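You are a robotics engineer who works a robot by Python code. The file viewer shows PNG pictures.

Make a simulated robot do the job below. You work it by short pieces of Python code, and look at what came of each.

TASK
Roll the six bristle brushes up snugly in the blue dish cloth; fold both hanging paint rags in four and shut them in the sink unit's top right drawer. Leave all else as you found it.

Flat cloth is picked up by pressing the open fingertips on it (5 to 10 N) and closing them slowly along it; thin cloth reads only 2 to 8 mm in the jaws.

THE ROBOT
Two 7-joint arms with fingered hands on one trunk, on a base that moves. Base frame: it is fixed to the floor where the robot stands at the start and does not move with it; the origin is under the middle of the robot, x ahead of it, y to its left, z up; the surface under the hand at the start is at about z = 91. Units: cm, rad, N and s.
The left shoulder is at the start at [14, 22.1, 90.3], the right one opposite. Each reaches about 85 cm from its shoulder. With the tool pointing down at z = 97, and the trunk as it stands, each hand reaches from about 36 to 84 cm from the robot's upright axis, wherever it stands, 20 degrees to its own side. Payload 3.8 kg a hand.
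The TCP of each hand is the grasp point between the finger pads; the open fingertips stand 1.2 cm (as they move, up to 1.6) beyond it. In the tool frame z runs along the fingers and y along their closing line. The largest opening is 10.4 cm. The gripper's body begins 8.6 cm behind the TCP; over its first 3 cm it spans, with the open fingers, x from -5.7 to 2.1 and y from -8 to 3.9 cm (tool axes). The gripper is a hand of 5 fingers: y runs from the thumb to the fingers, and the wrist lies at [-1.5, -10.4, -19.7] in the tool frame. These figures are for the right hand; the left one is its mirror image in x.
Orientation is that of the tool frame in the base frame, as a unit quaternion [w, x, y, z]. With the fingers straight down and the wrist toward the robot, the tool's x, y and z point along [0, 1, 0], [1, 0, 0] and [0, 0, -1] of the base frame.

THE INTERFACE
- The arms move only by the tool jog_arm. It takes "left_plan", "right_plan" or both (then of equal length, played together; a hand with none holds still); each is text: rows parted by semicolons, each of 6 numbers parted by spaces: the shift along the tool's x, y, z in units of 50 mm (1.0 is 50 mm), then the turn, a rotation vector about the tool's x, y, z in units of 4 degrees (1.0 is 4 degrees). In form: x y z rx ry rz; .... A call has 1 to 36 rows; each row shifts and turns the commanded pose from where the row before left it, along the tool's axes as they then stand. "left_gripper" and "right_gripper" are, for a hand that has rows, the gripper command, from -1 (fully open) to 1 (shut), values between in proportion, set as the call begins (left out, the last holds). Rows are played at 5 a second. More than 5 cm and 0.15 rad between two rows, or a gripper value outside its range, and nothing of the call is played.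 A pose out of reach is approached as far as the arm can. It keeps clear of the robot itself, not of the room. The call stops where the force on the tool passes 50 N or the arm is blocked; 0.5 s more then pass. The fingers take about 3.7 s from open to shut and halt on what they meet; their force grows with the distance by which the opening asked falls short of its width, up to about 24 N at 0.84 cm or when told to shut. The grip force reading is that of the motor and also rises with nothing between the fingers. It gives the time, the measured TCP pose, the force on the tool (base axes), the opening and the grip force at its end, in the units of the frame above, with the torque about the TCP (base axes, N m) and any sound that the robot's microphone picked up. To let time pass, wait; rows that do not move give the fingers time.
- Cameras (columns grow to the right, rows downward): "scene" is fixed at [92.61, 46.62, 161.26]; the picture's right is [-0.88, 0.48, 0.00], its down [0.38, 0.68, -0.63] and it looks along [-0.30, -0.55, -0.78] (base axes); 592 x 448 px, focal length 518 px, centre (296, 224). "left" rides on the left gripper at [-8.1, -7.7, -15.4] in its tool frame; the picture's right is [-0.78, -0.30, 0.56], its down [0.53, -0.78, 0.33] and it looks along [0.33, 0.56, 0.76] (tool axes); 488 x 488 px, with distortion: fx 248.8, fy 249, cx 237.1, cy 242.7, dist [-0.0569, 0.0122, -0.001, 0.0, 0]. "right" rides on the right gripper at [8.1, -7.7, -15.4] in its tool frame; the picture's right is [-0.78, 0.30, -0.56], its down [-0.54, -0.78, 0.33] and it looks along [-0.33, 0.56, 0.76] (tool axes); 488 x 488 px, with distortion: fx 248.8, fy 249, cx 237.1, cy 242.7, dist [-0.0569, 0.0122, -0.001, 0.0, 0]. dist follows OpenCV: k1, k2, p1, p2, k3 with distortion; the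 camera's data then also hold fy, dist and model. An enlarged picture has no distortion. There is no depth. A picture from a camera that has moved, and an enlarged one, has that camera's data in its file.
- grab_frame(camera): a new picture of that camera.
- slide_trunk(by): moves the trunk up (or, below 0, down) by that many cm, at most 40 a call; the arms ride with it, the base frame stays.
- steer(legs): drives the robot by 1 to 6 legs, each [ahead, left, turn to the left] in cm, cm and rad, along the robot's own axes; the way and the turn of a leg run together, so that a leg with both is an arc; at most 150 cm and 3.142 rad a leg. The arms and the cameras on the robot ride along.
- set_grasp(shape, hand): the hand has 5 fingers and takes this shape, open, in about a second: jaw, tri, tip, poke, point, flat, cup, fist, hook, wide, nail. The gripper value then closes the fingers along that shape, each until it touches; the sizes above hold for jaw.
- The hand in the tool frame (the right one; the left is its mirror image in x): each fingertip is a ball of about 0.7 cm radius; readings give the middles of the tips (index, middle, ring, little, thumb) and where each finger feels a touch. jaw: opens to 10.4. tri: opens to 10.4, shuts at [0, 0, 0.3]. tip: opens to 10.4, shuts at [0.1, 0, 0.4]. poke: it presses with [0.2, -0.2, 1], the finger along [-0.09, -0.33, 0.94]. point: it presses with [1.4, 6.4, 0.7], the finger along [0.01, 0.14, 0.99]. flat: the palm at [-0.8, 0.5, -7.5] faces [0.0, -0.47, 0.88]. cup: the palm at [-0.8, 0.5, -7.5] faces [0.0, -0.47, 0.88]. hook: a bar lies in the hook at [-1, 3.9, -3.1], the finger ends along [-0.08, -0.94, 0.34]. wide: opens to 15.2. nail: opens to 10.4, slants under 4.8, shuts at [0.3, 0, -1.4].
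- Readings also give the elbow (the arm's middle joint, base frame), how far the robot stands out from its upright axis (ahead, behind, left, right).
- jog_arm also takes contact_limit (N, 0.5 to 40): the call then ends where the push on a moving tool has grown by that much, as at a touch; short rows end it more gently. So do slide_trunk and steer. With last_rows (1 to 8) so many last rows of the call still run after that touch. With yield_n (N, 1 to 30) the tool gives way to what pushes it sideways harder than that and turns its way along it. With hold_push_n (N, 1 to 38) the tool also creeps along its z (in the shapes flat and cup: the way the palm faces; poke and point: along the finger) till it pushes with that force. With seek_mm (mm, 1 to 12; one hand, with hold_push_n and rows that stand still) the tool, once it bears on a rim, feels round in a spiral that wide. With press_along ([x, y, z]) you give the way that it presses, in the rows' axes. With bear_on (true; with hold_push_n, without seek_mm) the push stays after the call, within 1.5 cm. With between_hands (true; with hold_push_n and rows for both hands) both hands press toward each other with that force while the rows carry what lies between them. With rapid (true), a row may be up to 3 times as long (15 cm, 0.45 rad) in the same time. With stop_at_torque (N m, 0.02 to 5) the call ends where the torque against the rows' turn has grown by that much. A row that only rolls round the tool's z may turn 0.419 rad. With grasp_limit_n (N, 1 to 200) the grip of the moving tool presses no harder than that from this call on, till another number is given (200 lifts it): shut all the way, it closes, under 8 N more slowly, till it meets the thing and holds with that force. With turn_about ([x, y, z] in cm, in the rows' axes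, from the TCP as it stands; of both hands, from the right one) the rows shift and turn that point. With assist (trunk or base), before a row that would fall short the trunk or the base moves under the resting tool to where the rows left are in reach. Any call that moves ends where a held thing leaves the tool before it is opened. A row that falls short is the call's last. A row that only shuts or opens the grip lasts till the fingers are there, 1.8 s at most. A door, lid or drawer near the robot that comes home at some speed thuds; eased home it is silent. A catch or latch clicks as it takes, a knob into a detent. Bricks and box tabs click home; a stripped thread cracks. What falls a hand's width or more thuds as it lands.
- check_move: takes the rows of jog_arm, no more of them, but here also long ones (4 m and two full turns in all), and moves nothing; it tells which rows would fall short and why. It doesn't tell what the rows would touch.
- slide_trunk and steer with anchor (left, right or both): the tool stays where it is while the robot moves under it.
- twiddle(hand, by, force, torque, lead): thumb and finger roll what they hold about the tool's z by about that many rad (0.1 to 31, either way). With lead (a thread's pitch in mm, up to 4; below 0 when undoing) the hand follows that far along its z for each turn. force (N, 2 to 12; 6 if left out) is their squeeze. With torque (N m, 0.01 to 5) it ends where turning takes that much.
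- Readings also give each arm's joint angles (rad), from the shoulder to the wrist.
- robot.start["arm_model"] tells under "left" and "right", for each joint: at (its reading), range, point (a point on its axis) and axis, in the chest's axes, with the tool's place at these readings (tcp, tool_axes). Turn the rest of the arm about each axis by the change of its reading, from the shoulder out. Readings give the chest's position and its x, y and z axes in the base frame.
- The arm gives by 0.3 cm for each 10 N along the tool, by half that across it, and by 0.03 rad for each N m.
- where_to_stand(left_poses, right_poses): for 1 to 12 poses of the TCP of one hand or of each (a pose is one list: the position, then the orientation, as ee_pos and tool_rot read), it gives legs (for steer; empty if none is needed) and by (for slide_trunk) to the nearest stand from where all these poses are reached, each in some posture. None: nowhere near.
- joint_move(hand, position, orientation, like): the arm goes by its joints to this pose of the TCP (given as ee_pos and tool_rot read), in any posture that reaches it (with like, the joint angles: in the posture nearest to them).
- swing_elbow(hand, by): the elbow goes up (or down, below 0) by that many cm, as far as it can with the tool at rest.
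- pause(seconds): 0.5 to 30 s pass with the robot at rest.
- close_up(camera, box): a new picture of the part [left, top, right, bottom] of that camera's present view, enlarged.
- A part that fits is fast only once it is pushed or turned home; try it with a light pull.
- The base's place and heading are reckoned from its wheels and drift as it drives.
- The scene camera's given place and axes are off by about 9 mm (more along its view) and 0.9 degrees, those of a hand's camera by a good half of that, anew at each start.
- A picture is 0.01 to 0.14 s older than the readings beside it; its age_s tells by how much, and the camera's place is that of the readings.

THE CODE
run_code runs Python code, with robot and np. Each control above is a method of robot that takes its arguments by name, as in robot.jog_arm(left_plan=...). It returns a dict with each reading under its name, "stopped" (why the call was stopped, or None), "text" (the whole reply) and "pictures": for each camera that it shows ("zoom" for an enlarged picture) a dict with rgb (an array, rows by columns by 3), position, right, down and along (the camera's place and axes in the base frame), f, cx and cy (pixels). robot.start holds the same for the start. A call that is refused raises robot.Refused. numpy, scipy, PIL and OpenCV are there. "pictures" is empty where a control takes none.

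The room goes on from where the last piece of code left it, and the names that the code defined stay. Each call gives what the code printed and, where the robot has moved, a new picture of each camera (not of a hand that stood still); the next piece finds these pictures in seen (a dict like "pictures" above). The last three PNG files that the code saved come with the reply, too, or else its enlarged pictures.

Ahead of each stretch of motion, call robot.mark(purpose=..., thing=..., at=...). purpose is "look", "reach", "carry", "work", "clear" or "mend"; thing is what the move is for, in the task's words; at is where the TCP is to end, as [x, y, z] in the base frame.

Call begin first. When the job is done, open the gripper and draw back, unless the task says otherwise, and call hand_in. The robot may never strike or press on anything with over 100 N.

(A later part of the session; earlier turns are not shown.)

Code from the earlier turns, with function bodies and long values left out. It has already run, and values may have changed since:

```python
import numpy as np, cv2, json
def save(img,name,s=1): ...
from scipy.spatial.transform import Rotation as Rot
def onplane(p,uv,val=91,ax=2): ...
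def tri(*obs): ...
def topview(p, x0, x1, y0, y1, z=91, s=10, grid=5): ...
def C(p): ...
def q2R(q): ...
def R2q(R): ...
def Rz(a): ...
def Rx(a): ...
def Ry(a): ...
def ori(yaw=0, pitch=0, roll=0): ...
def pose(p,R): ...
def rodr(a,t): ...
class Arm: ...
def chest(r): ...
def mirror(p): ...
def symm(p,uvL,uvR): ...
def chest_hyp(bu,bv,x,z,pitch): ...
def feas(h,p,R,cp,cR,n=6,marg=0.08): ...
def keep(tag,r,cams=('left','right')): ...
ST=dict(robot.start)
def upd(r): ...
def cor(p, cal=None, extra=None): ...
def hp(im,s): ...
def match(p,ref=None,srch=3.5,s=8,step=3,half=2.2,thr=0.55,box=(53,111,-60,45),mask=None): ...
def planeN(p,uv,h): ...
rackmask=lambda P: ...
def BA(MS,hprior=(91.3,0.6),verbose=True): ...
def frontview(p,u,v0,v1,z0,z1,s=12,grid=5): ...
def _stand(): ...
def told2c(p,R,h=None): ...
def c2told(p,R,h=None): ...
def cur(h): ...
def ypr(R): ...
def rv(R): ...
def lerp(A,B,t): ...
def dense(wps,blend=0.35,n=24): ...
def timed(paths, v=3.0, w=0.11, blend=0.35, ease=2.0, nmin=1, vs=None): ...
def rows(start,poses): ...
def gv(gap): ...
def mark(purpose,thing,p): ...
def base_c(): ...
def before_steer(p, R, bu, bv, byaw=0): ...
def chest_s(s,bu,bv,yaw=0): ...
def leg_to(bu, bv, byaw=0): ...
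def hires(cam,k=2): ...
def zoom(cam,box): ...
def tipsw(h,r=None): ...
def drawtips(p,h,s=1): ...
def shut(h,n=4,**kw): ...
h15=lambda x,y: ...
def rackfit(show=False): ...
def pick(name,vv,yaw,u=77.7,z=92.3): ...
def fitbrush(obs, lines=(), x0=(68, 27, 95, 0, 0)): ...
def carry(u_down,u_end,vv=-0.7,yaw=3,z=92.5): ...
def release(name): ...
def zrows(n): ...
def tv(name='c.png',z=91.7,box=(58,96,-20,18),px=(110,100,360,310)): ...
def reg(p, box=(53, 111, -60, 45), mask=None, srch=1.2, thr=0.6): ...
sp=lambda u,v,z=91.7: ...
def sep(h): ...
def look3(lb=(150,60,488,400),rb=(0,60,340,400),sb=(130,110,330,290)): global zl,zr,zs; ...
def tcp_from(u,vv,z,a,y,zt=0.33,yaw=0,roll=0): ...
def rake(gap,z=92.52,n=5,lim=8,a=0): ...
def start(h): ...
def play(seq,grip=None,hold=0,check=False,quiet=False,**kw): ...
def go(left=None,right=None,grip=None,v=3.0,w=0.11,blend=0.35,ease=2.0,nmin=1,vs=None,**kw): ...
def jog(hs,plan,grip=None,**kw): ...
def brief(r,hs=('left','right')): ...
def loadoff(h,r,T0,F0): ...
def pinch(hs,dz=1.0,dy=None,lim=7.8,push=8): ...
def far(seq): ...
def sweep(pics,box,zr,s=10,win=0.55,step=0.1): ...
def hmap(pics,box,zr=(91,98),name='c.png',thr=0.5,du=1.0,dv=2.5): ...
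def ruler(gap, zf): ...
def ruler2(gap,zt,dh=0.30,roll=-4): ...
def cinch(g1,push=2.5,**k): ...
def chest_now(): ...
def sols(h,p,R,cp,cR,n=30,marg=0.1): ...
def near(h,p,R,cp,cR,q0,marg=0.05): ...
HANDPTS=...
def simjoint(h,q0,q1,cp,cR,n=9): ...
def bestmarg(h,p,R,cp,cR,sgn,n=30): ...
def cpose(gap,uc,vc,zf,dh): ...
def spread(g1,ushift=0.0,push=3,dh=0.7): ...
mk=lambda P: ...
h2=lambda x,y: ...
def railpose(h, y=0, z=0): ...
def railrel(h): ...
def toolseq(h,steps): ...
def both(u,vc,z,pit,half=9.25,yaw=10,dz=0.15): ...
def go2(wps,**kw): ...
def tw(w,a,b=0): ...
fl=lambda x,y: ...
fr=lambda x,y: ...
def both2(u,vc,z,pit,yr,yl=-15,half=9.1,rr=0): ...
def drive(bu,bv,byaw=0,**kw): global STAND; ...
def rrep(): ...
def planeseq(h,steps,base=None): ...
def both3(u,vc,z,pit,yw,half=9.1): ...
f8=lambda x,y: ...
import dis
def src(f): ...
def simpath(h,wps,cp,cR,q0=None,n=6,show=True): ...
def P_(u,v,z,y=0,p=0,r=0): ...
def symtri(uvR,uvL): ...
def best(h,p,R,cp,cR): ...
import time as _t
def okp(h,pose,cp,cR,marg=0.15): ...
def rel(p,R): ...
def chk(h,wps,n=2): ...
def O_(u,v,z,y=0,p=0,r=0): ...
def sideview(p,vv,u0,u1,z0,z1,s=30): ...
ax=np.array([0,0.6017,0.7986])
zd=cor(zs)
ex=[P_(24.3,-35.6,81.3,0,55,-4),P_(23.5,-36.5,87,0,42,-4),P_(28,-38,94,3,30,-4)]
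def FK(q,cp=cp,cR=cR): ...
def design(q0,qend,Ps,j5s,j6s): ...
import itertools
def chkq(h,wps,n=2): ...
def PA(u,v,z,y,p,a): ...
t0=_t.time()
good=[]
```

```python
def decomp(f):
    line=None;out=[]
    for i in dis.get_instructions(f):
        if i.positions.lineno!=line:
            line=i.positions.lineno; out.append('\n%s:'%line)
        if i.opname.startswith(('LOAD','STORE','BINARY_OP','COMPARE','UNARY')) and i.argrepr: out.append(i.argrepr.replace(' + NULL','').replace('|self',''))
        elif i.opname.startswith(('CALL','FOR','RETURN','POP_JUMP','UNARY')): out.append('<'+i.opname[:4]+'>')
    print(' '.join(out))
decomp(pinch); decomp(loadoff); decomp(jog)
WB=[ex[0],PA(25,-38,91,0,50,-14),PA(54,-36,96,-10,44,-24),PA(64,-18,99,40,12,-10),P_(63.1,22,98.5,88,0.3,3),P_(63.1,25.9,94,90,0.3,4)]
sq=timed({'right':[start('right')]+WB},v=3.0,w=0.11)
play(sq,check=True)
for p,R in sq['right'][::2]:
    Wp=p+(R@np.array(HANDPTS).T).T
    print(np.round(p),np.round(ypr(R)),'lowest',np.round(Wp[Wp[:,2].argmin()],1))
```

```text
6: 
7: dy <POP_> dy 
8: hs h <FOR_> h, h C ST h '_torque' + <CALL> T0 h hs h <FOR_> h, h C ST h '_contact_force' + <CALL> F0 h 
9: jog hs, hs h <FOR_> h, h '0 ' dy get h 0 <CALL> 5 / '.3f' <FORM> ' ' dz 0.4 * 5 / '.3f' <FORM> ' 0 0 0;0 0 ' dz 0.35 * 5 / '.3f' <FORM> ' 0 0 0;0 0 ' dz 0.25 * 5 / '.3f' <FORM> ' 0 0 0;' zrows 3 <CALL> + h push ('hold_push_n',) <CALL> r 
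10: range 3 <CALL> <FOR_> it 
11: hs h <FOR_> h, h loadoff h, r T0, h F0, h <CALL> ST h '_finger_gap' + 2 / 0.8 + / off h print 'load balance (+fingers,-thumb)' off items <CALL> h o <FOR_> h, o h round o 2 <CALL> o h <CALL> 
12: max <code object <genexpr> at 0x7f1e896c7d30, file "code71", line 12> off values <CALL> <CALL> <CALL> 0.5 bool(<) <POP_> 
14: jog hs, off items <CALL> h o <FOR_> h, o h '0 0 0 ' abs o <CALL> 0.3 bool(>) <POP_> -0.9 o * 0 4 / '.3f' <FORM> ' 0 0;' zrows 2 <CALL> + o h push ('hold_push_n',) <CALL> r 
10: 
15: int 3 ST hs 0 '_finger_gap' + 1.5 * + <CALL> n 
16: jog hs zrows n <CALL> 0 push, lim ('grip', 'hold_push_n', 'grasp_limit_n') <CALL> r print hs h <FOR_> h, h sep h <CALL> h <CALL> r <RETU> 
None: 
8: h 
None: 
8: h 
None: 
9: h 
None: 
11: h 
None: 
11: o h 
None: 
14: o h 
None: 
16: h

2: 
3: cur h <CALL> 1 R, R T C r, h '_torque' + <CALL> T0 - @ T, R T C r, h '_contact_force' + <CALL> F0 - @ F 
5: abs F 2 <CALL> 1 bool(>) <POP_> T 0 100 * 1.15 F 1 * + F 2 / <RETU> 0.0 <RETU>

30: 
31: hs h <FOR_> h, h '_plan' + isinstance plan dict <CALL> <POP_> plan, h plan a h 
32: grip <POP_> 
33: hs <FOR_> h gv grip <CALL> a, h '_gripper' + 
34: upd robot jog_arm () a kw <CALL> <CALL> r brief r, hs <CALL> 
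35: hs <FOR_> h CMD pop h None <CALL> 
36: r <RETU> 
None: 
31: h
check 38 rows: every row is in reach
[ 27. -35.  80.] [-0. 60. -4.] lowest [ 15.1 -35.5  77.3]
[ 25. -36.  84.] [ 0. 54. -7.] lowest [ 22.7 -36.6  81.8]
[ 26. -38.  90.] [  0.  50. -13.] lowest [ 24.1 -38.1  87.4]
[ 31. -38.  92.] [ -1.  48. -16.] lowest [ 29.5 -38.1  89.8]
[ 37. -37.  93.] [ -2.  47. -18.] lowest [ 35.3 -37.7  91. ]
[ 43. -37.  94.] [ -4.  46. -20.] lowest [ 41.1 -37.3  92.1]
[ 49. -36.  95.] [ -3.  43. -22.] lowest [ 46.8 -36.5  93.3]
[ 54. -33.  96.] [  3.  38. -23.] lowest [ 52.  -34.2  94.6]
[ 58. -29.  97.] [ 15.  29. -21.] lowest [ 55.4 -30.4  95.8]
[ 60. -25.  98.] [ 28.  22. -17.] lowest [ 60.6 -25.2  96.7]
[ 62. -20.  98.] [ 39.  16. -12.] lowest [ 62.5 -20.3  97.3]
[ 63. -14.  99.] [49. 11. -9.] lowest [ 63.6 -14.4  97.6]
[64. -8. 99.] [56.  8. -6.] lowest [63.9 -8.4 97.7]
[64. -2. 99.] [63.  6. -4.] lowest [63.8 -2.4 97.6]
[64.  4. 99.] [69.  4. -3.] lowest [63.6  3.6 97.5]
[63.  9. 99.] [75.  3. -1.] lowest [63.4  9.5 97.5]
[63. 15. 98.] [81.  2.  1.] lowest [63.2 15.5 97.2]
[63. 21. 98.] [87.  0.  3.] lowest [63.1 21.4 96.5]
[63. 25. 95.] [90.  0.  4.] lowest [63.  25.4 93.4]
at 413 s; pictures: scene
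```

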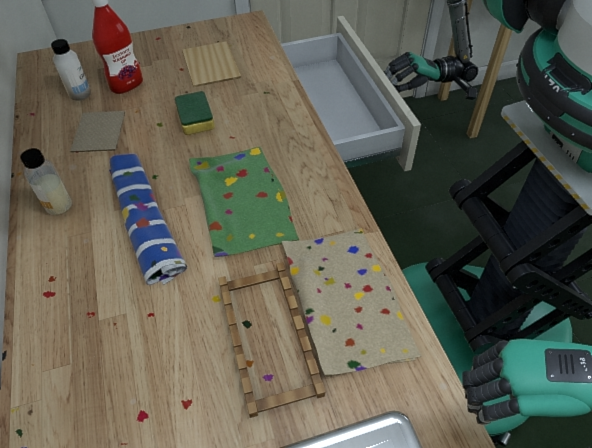

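```python
mark('clear','top right drawer',ex[0][0])
st_=start('right')
r=play({'right':[st_]*4+[lerp(st_,ex[0],t) for t in (0.15,0.45,1.0)]},grip={'right':5.0})
if not r['stopped']:
    mark('reach','beige paint rag',np.array([62.6,25.8,92.7]))
    r=go(right=[PA(25,-38,91,0,50,-14),PA(54,-36,96,-10,44,-24),PA(64,-18,99,40,12,-10),P_(62.6,22,98.5,86,0.3,3),P_(62.6,25.8,94.2,88,0.3,4)],v=3.2,w=0.12)
print(np.round(tipsw('right'),2))
s=hires('scene',2); save(s['rgb'],'a.png')
zr=hires('right',2); save(zr['rgb'],'b.png')
```

```text
stopped: None t 416.2
  right uvz [ 24.16 -35.61  81.33] ypr [ 0.1 55.2 -3.8] F [ 0.  -0.1 -0.2] gap 4.9 grip 0.0 q [-0.24  1.47 -1.63  1.62 -1.63 -1.99  2.91]
stopped: None t 423.6
  right uvz [62.52 25.75 94.36] ypr [87.7  0.1  3.9] F [ 0.1 -1.7 -1.1] gap 4.92 grip 0.0 q [ 1.18  0.05 -1.02  1.18 -1.81  1.31  2.54]
[[61.92 28.97 93.96]
 [63.76 28.81 93.93]
 [65.43 28.82 94.21]
 [67.03 28.95 95.46]
 [62.35 22.41 94.  ]]
at 424 s; pictures: scene, right, a.png, b.png
```

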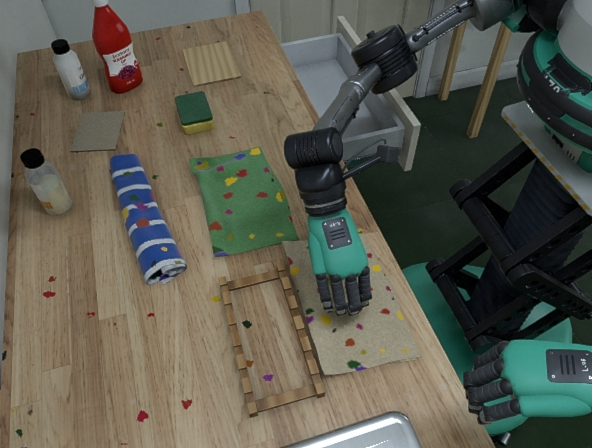

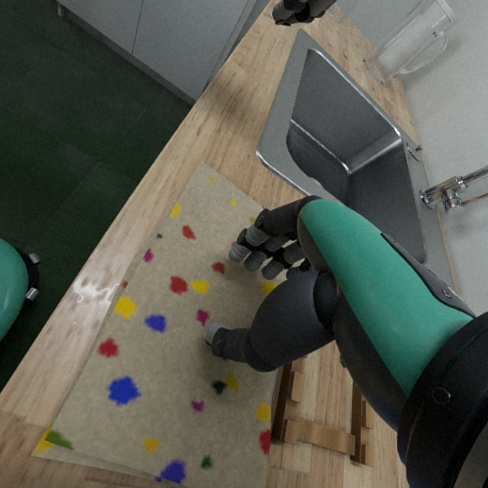

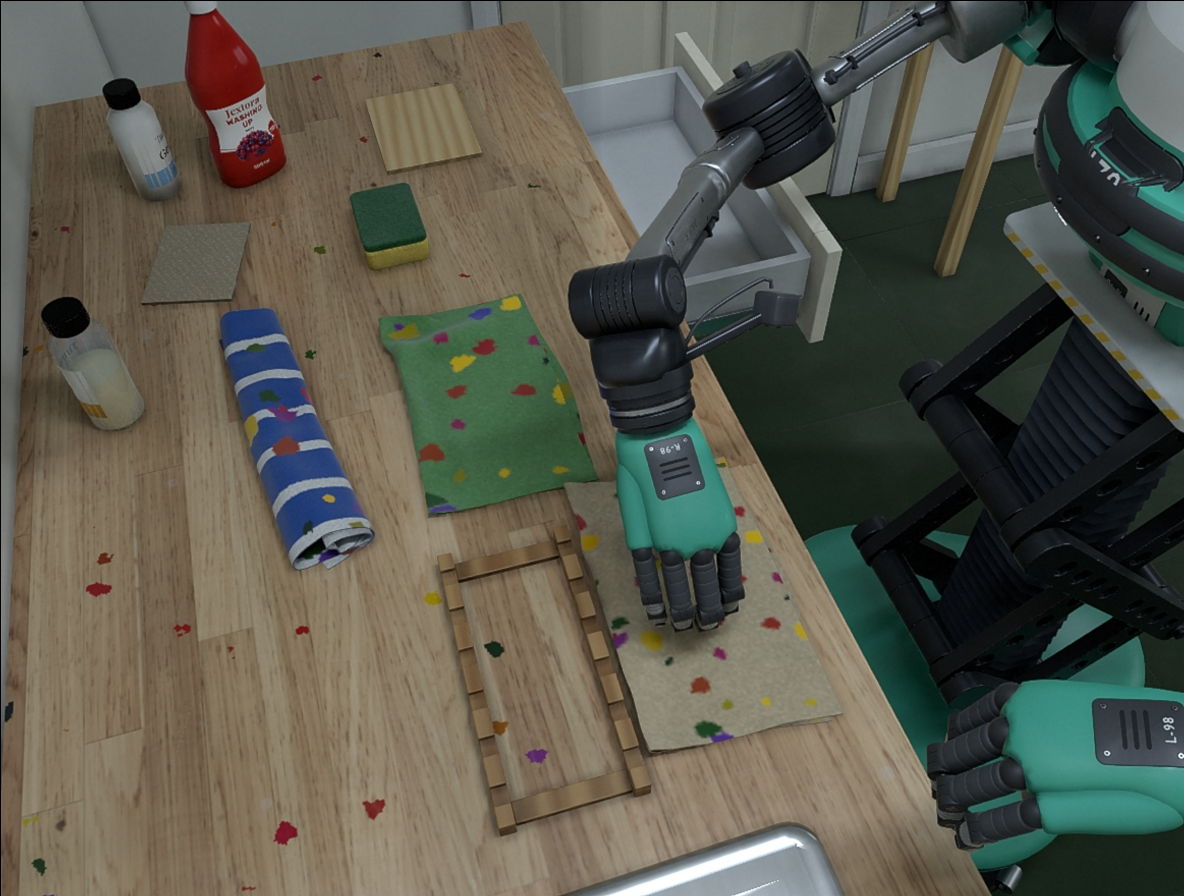

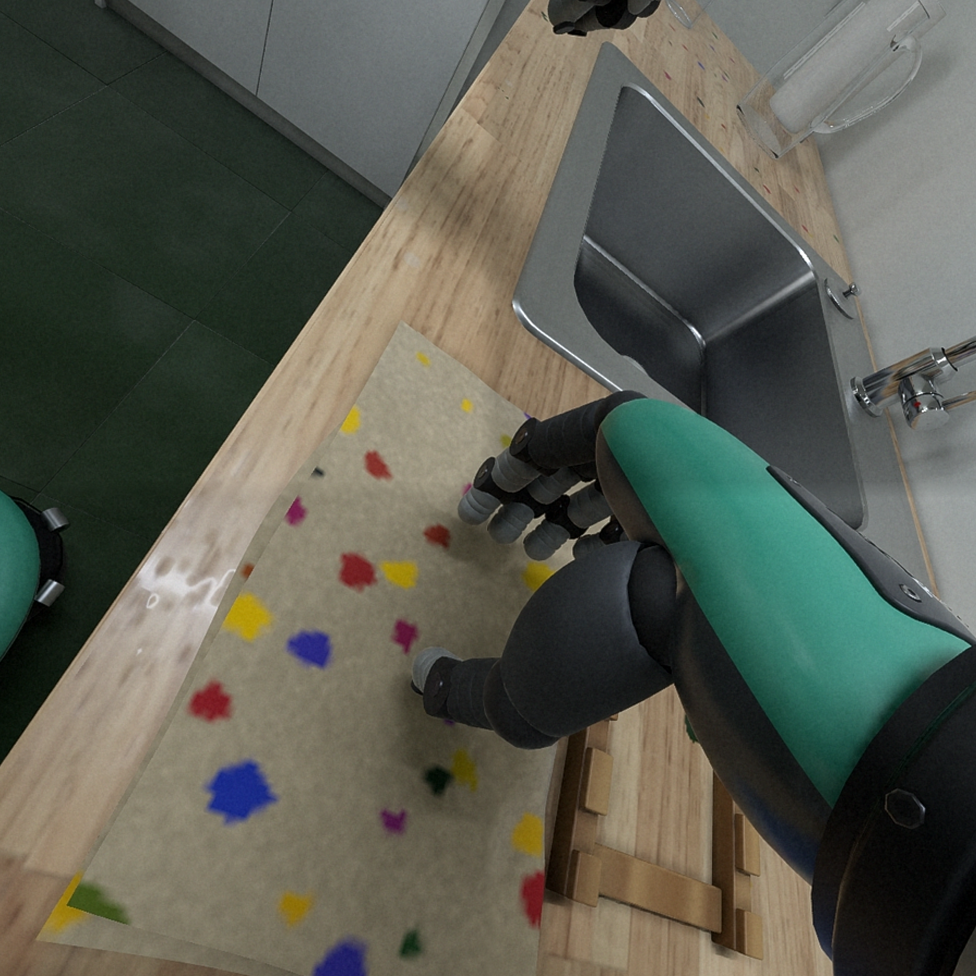

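```python
zc=cor(zr)
for nm_,uv in [('near-left',(403,321)),('near-right low',(37,940)),('near-right top',(68,906)),('left edge',(530,415)),('far edge',(545,900)),('right edge',(270,975))]:
    print(nm_,np.round(onplane(zc,uv,91.55),1))
save(topview(zc,50,76,8,44,z=91.55,s=24),'a.png')
print(cur('right')[0], start('right')[0])
chk('right',[P_(62.6,25.8,92.6,88,0.3,4),P_(62,25.8,106.5,88,0.3,2),P_(56,-10,106.5,90,0,0),P_(43,-45,100,90,0),P_(43,-51,88,90,0),P_(43,-39,78,90,0)],n=4)
```

```text
near-left [55.8 38.4 91.6]
near-right low [55.2 13.9 91.6]
near-right top [55.5 14.6 91.6]
left edge [64.2 37.8 91.6]
far edge [70.1 17.2 91.6]
right edge [61.  14.  91.6]
[62.52217296 25.75403288 94.36      ] [62.6 25.8 94.2]
check 24 rows: every row is in reach
at 424 s; pictures: scene, a.png
```

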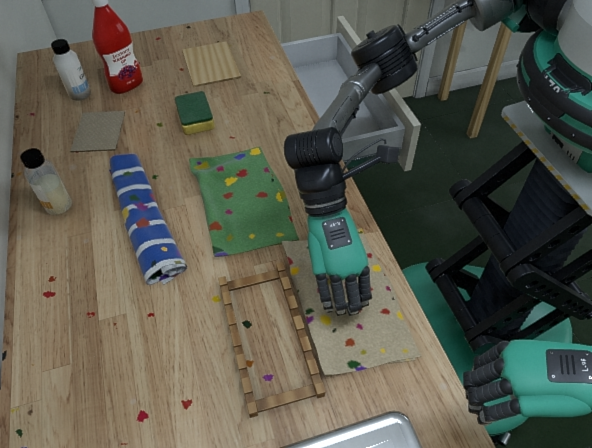

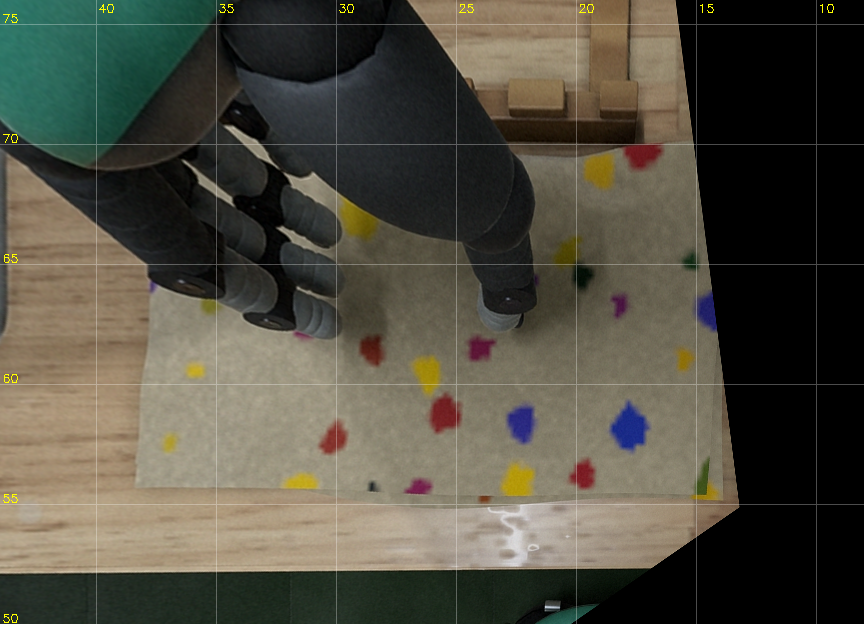

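```python
mark('work','beige paint rag',np.array([62.6,25.8,92.6]))
r=pinch(['right'],dz=1.4)
print(ST.get('right_touch')); print(ST['right_fingertips'])
zr=zoom('right',(60,130,360,430)); save(zr['rgb'],'a.png',1.5)
zs=zoom('scene',(260,220,440,390)); save(zs['rgb'],'b.png',1.5)
zl=zoom('left',(240,20,460,240)); save(zl['rgb'],'c.png',1.5)
```

```text
stopped: None t 425.3
  right uvz [62.32 25.83 92.45] ypr [87.9  0.4  3.5] F [ 0.7 -2.9 10.7] gap 4.97 grip 0.0 q [ 1.15  0.05 -1.03  1.17 -1.82  1.28  2.51]
   > right_mean force: [0.08, -2.57, 10.97]
load balance (+fingers,-thumb) {'right': np.float64(-0.17)}
stopped: None t 427.8
  right uvz [62.29 25.9  92.5 ] ypr [88.2  0.6  3.6] F [0.3 0.1 9.3] gap 0.0 grip 1.9 q [ 1.15  0.05 -1.03  1.17 -1.82  1.28  2.51]
   > right_mean force: [-0.33, -2.17, 8.21]
{'right': array([1.87, 2.1 ])}
[[0.64, 0.3, -0.27], [-1.1, 0.23, -0.06], [-2.57, 0.2, -0.21], [-4.34, -0.01, -0.9], [0.1, -0.63, -0.29]]
[[0.6, 0.41, 0.42], [-1.15, 0.33, 0.43], [-2.84, -0.02, -0.02], [-4.24, 0.24, -1.27], [0.07, -1.38, 0.41]]
at 428 s; pictures: scene, right, a.png, b.png, c.png
```

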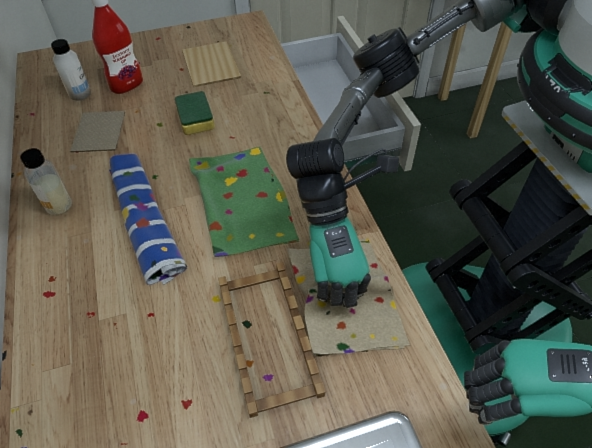

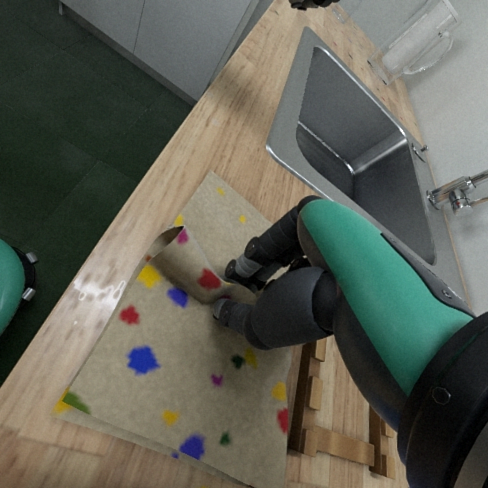

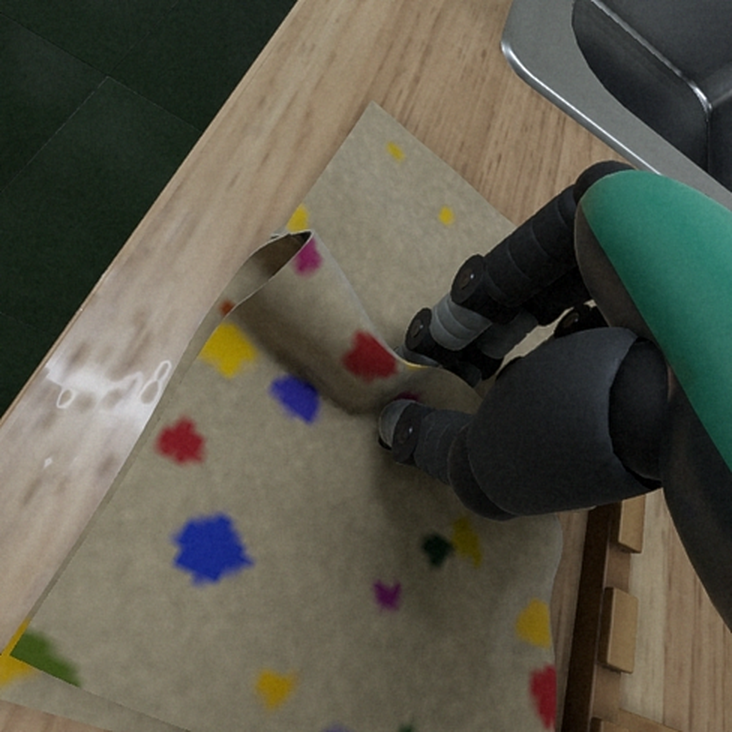

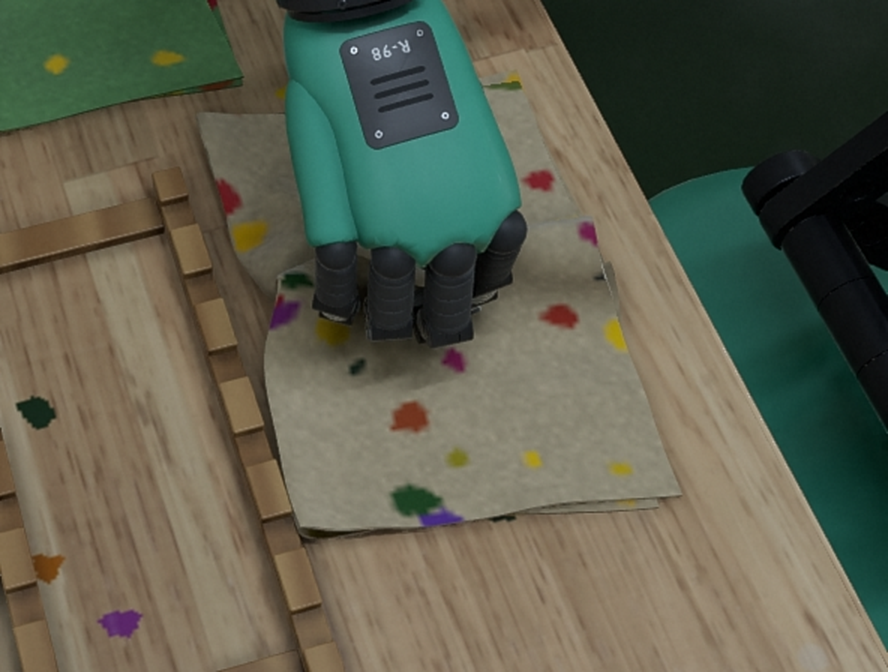

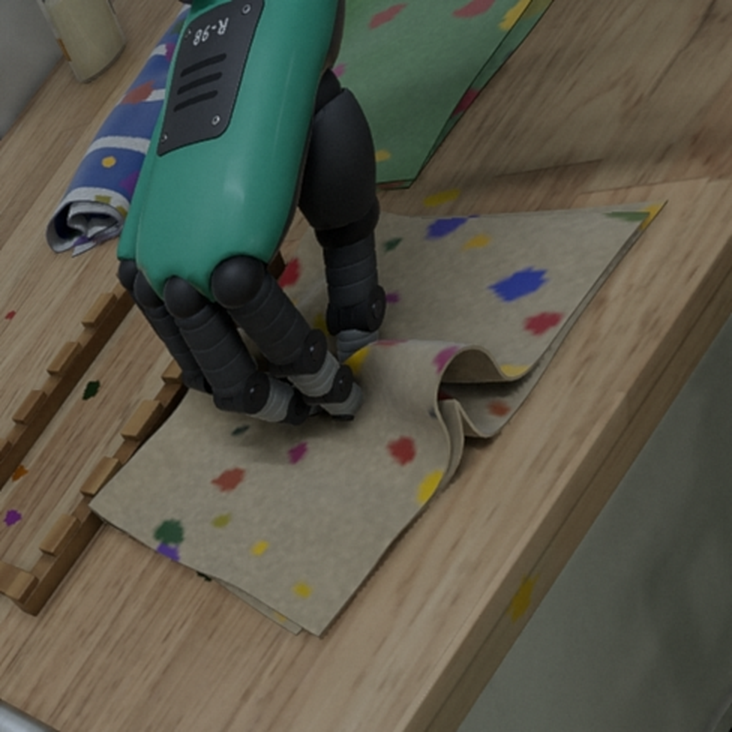

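```python
r=jog(['right'],zrows(3),grip=0,grasp_limit_n=10,hold_push_n=6)
print(sep('right'),ST['right_fingertips'])
p0_,R0_=cur('right')
r=go(right=[(p0_+np.array([0,0,6.0]),R0_)],v=0.8,ease=2.5)
print(sep('right'),ST['right_fingertips'])
zr=zoom('right',(60,130,360,430)); save(zr['rgb'],'a.png',1.5)
zs=zoom('scene',(260,200,440,370)); save(zs['rgb'],'b.png',1.5)
zl=zoom('left',(240,0,460,220)); save(zl['rgb'],'c.png',1.5)
```

```text
stopped: None t 429.1
  right uvz [62.27 25.86 92.54] ypr [88.   0.5  3.7] F [-0.3 -0.9  5.5] gap 0.0 grip 9.7 q [ 1.15  0.05 -1.03  1.17 -1.82  1.28  2.51]
   > right_mean force: [-1.04, -0.89, 7.44]
[1.67 1.8 ] [[0.52, 0.57, 0.4], [-0.99, 0.44, 0.41], [-2.84, -0.02, -0.02], [-4.24, 0.24, -1.27], [0.05, -1.03, 0.44]]
   (aim and place differ by 0.35 right )
stopped: None t 431.7
  right uvz [62.36 25.8  98.21] ypr [88.   0.2  3.8] F [ 0.1 -1.7 -1.2] gap 0.0 grip 10.0 q [ 1.24  0.05 -1.    1.2  -1.78  1.36  2.58]
[1.62 1.8 ] [[0.59, 0.5, 0.53], [-0.99, 0.44, 0.41], [-2.84, -0.02, -0.02], [-4.24, 0.24, -1.27], [0.05, -1.03, 0.44]]
at 432 s; pictures: scene, right, a.png, b.png, c.png
```

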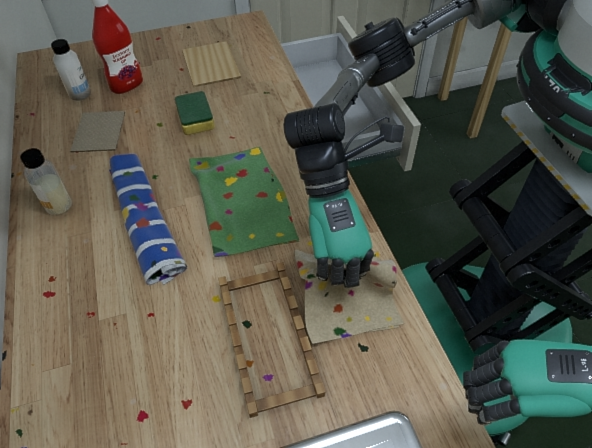

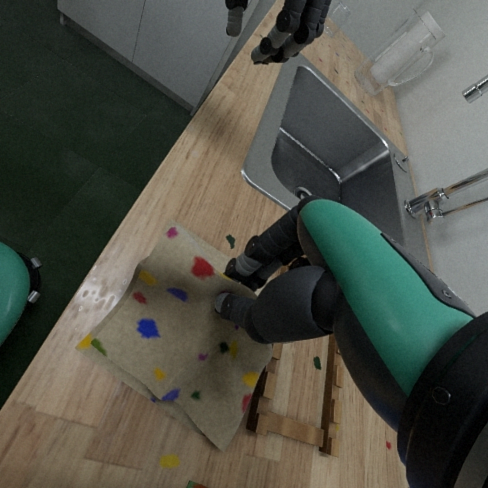

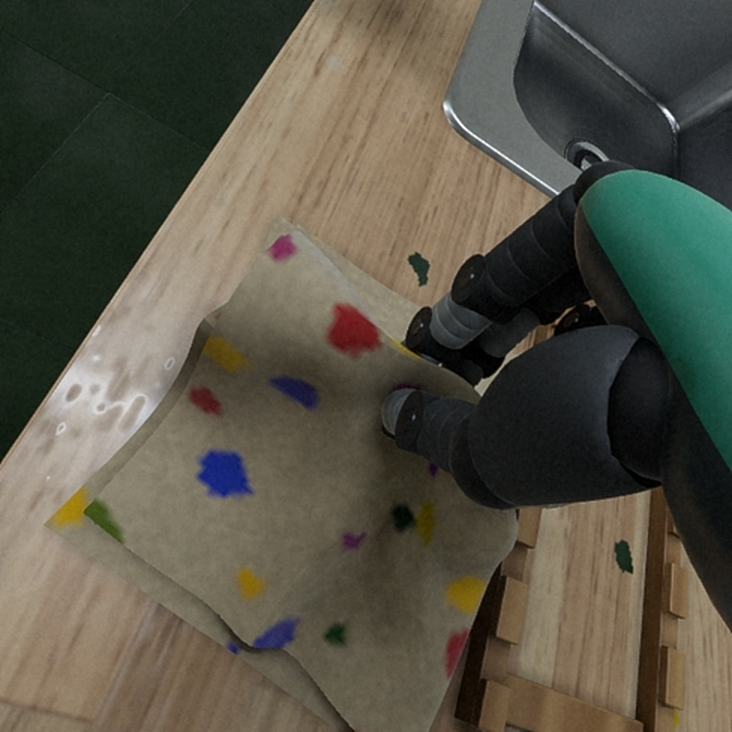

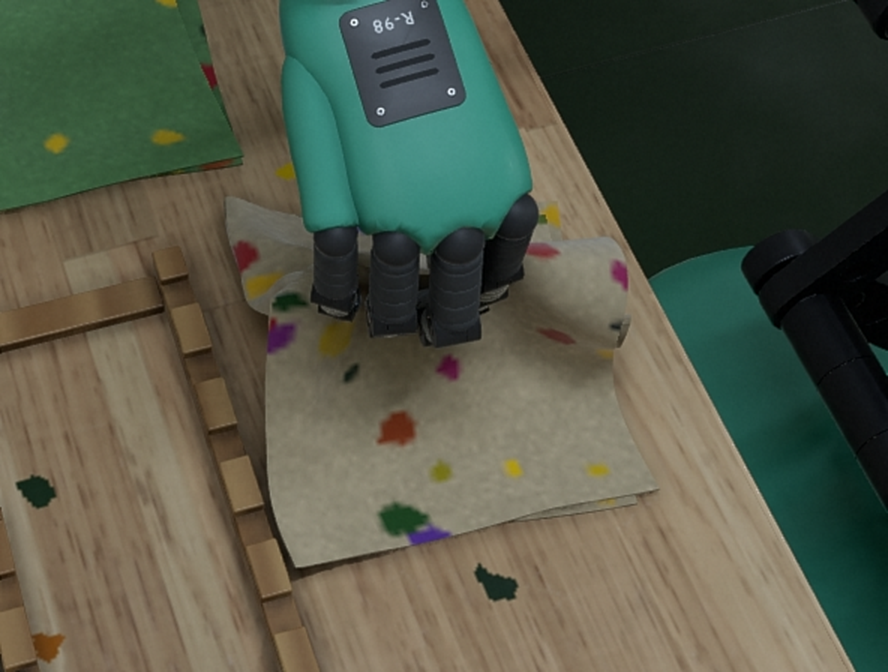

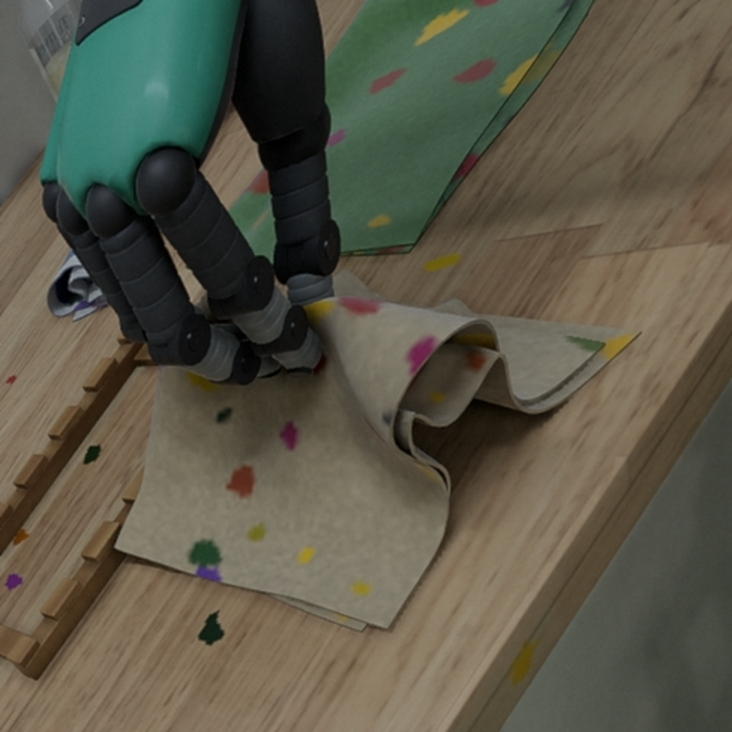

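```python
r=go(right=[P_(62.0,25.3,106.5,89,0,2)],v=1.0,ease=2.5)
print(sep('right'),ST['right_fingertips'])
zr=zoom('right',(60,130,360,430)); save(zr['rgb'],'a.png',1.5)
zs=zoom('scene',(270,170,450,340)); save(zs['rgb'],'b.png',1.5)
zl=zoom('left',(250,0,450,200)); save(zl['rgb'],'c.png',1.5)
```

```text
stopped: None t 434.4
  right uvz [ 62.04  25.26 106.48] ypr [89.  -0.   2.3] F [ 0.1 -1.7 -1.3] gap 0.0 grip 10.4 q [ 1.38  0.04 -0.94  1.23 -1.73  1.47  2.65]
[1.62 1.8 ] [[0.59, 0.5, 0.53], [-0.99, 0.44, 0.41], [-2.84, -0.02, -0.02], [-4.24, 0.24, -1.27], [0.05, -1.03, 0.44]]
at 436 s; pictures: scene, right, a.png, b.png, c.png
```

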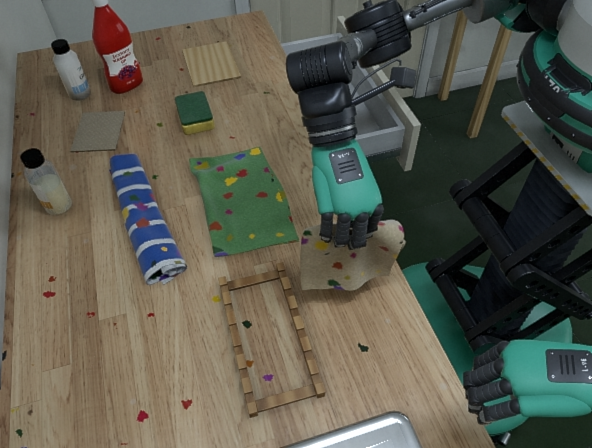

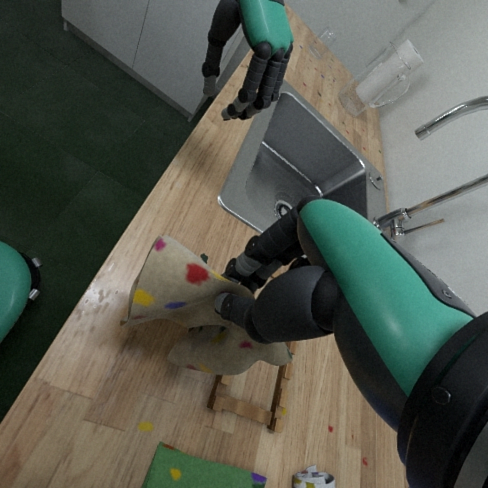

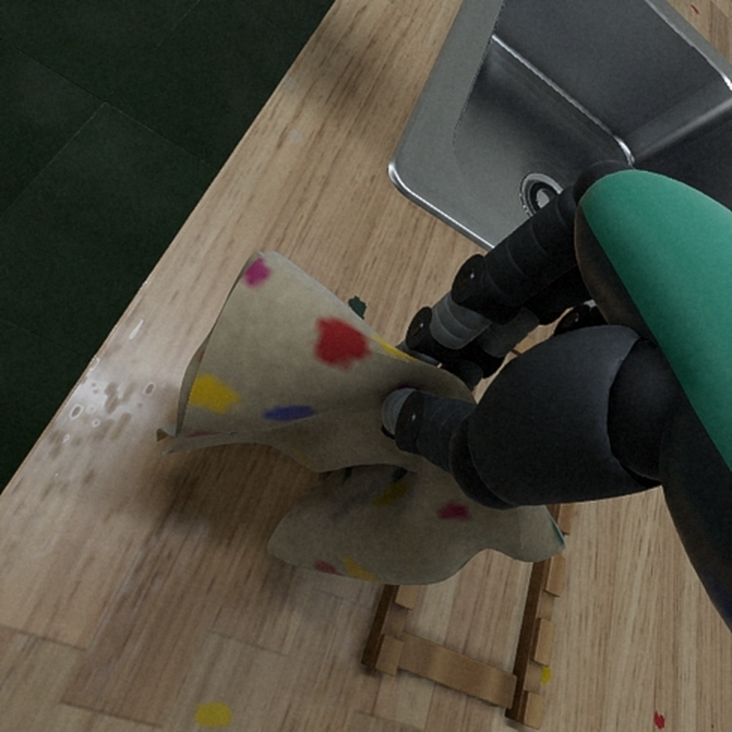

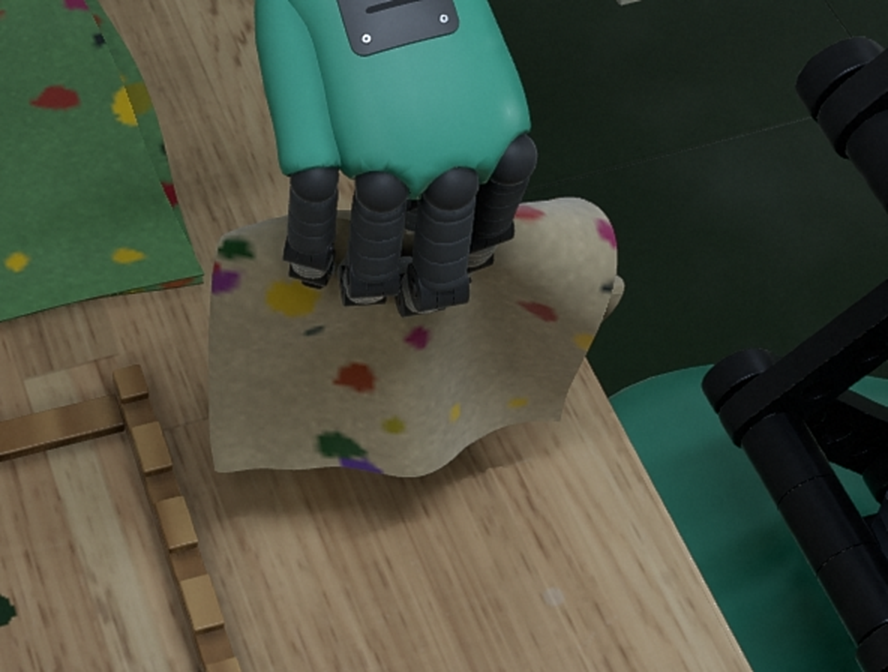

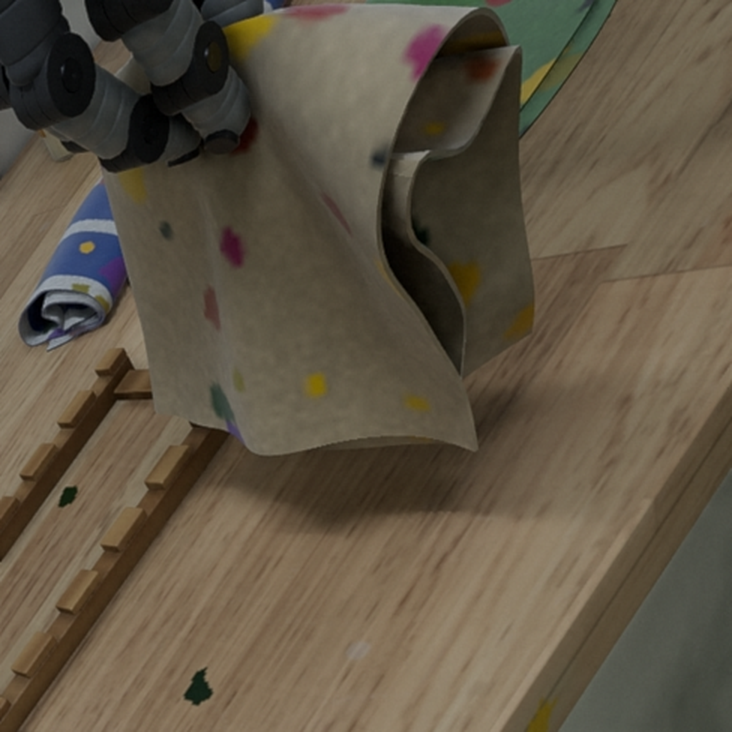

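```python
mark('carry','beige paint rag',np.array([43,-39.5,78.3]))
WP=[P_(54,0,107,90,0,0),P_(43.5,-28,106,90,0,0),P_(43,-46,100,90,0,0),P_(43,-50.5,91,90,0,0)]
go(right=WP+[P_(43,-50,87,90,0,0),P_(43,-39.5,78.3,90,0,0)],v=4,check=True)
r=go(right=WP,v=2.6,ease=3.0)
print(sep('right'))
zr=hires('right',2); save(zr['rgb'],'a.png')
zs=zoom('scene',(250,0,430,150)); save(zs['rgb'],'b.png',1.6)
```

```text
check 28 rows: every row is in reach
stopped: None t 443.1
  right uvz [ 42.83 -50.47  90.74] ypr [90.1  0.2  0.1] F [ 0.2 -1.7 -1.4] gap 0.0 grip 9.5 q [-0.79  1.72  0.3   0.87 -0.61  1.66  0.79]
[1.62 1.8 ]
at 444 s; pictures: scene, right, a.png, b.png
```

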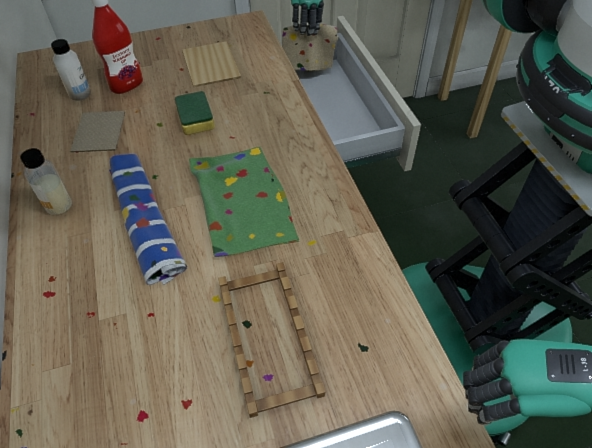

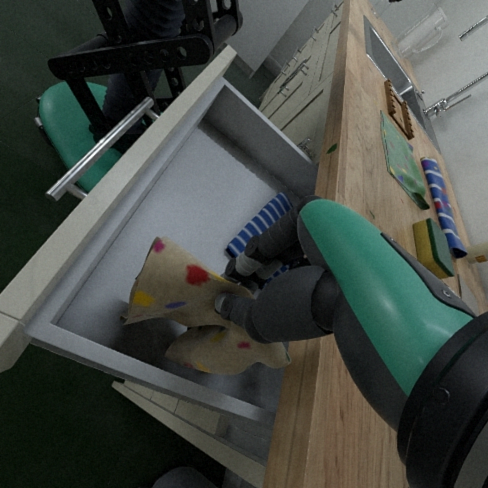

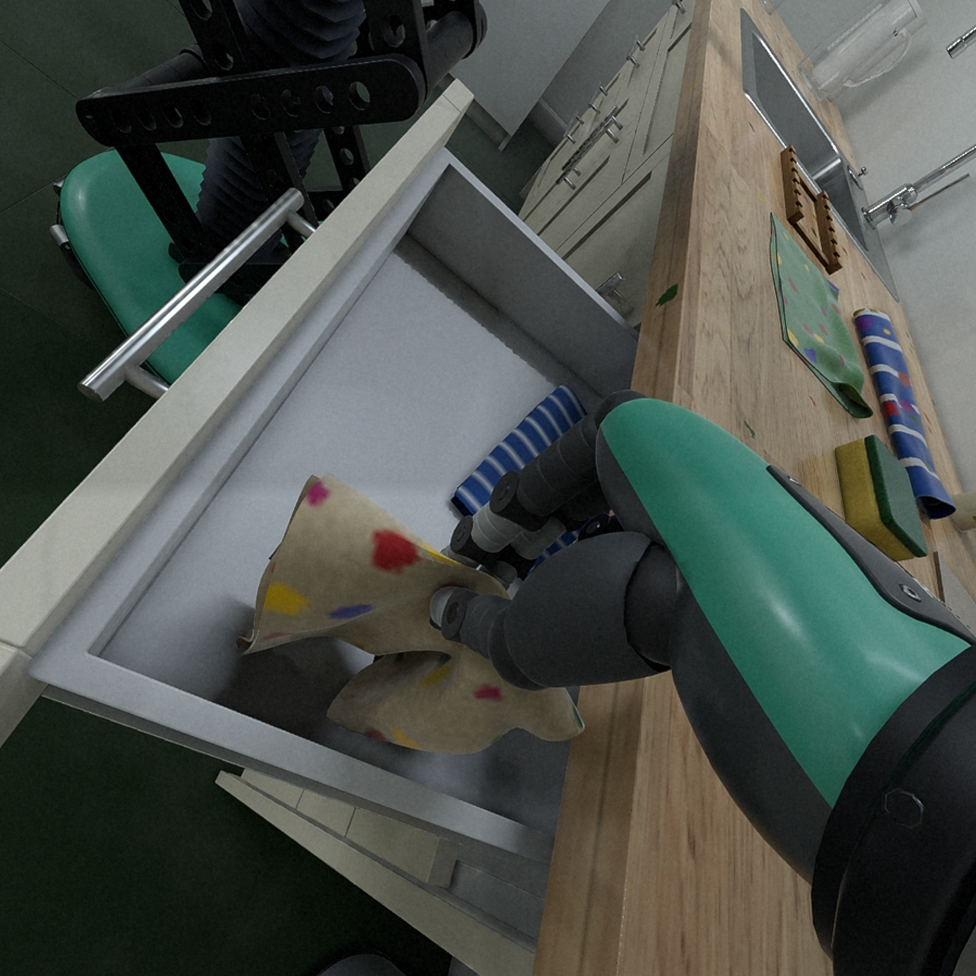

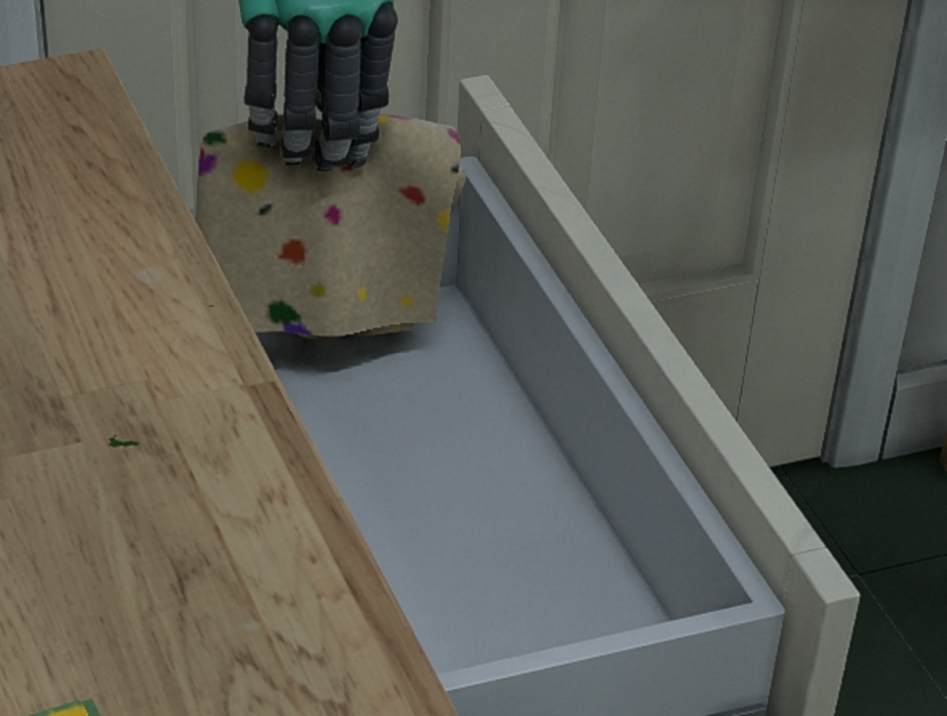

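```python
zc=cor(zr); DIN=zc
print('cam',np.round(zc['position'],1))
for nm_,uv,z_ in [('near inner top',(448,165),83.1),('far inner top',(88,652),83.1),('floor near corner',(397,243),75.6)]:
    print(nm_,np.round(onplane(zc,uv,z_),1))
print('tri near top',tri((zc,(448,165)),(zd,(781/2,602/2))),'tri far top',tri((zc,(88,652)),(zd,(483/2,153/2))))
z6=zoom('right',(200,170,330,300)); save(z6['rgb'],'b.png',1.8)
save(topview(zc,28,66,-62,-12,z=76.0,s=20),'a.png')
```

```text
cam [ 34.5 -57.8 106. ]
near inner top [ 32.7 -16.2  83.1]
far inner top [ 33.1 -56.5  83.1]
floor near corner [ 32.7 -18.2  75.6]
tri near top (array([ 33.03, -17.09,  83.42]), array([0.34, 0.34])) tri far top (array([ 33.29, -56.61,  83.45]), array([0.17, 0.17]))
at 444 s; pictures: b.png, a.png
```

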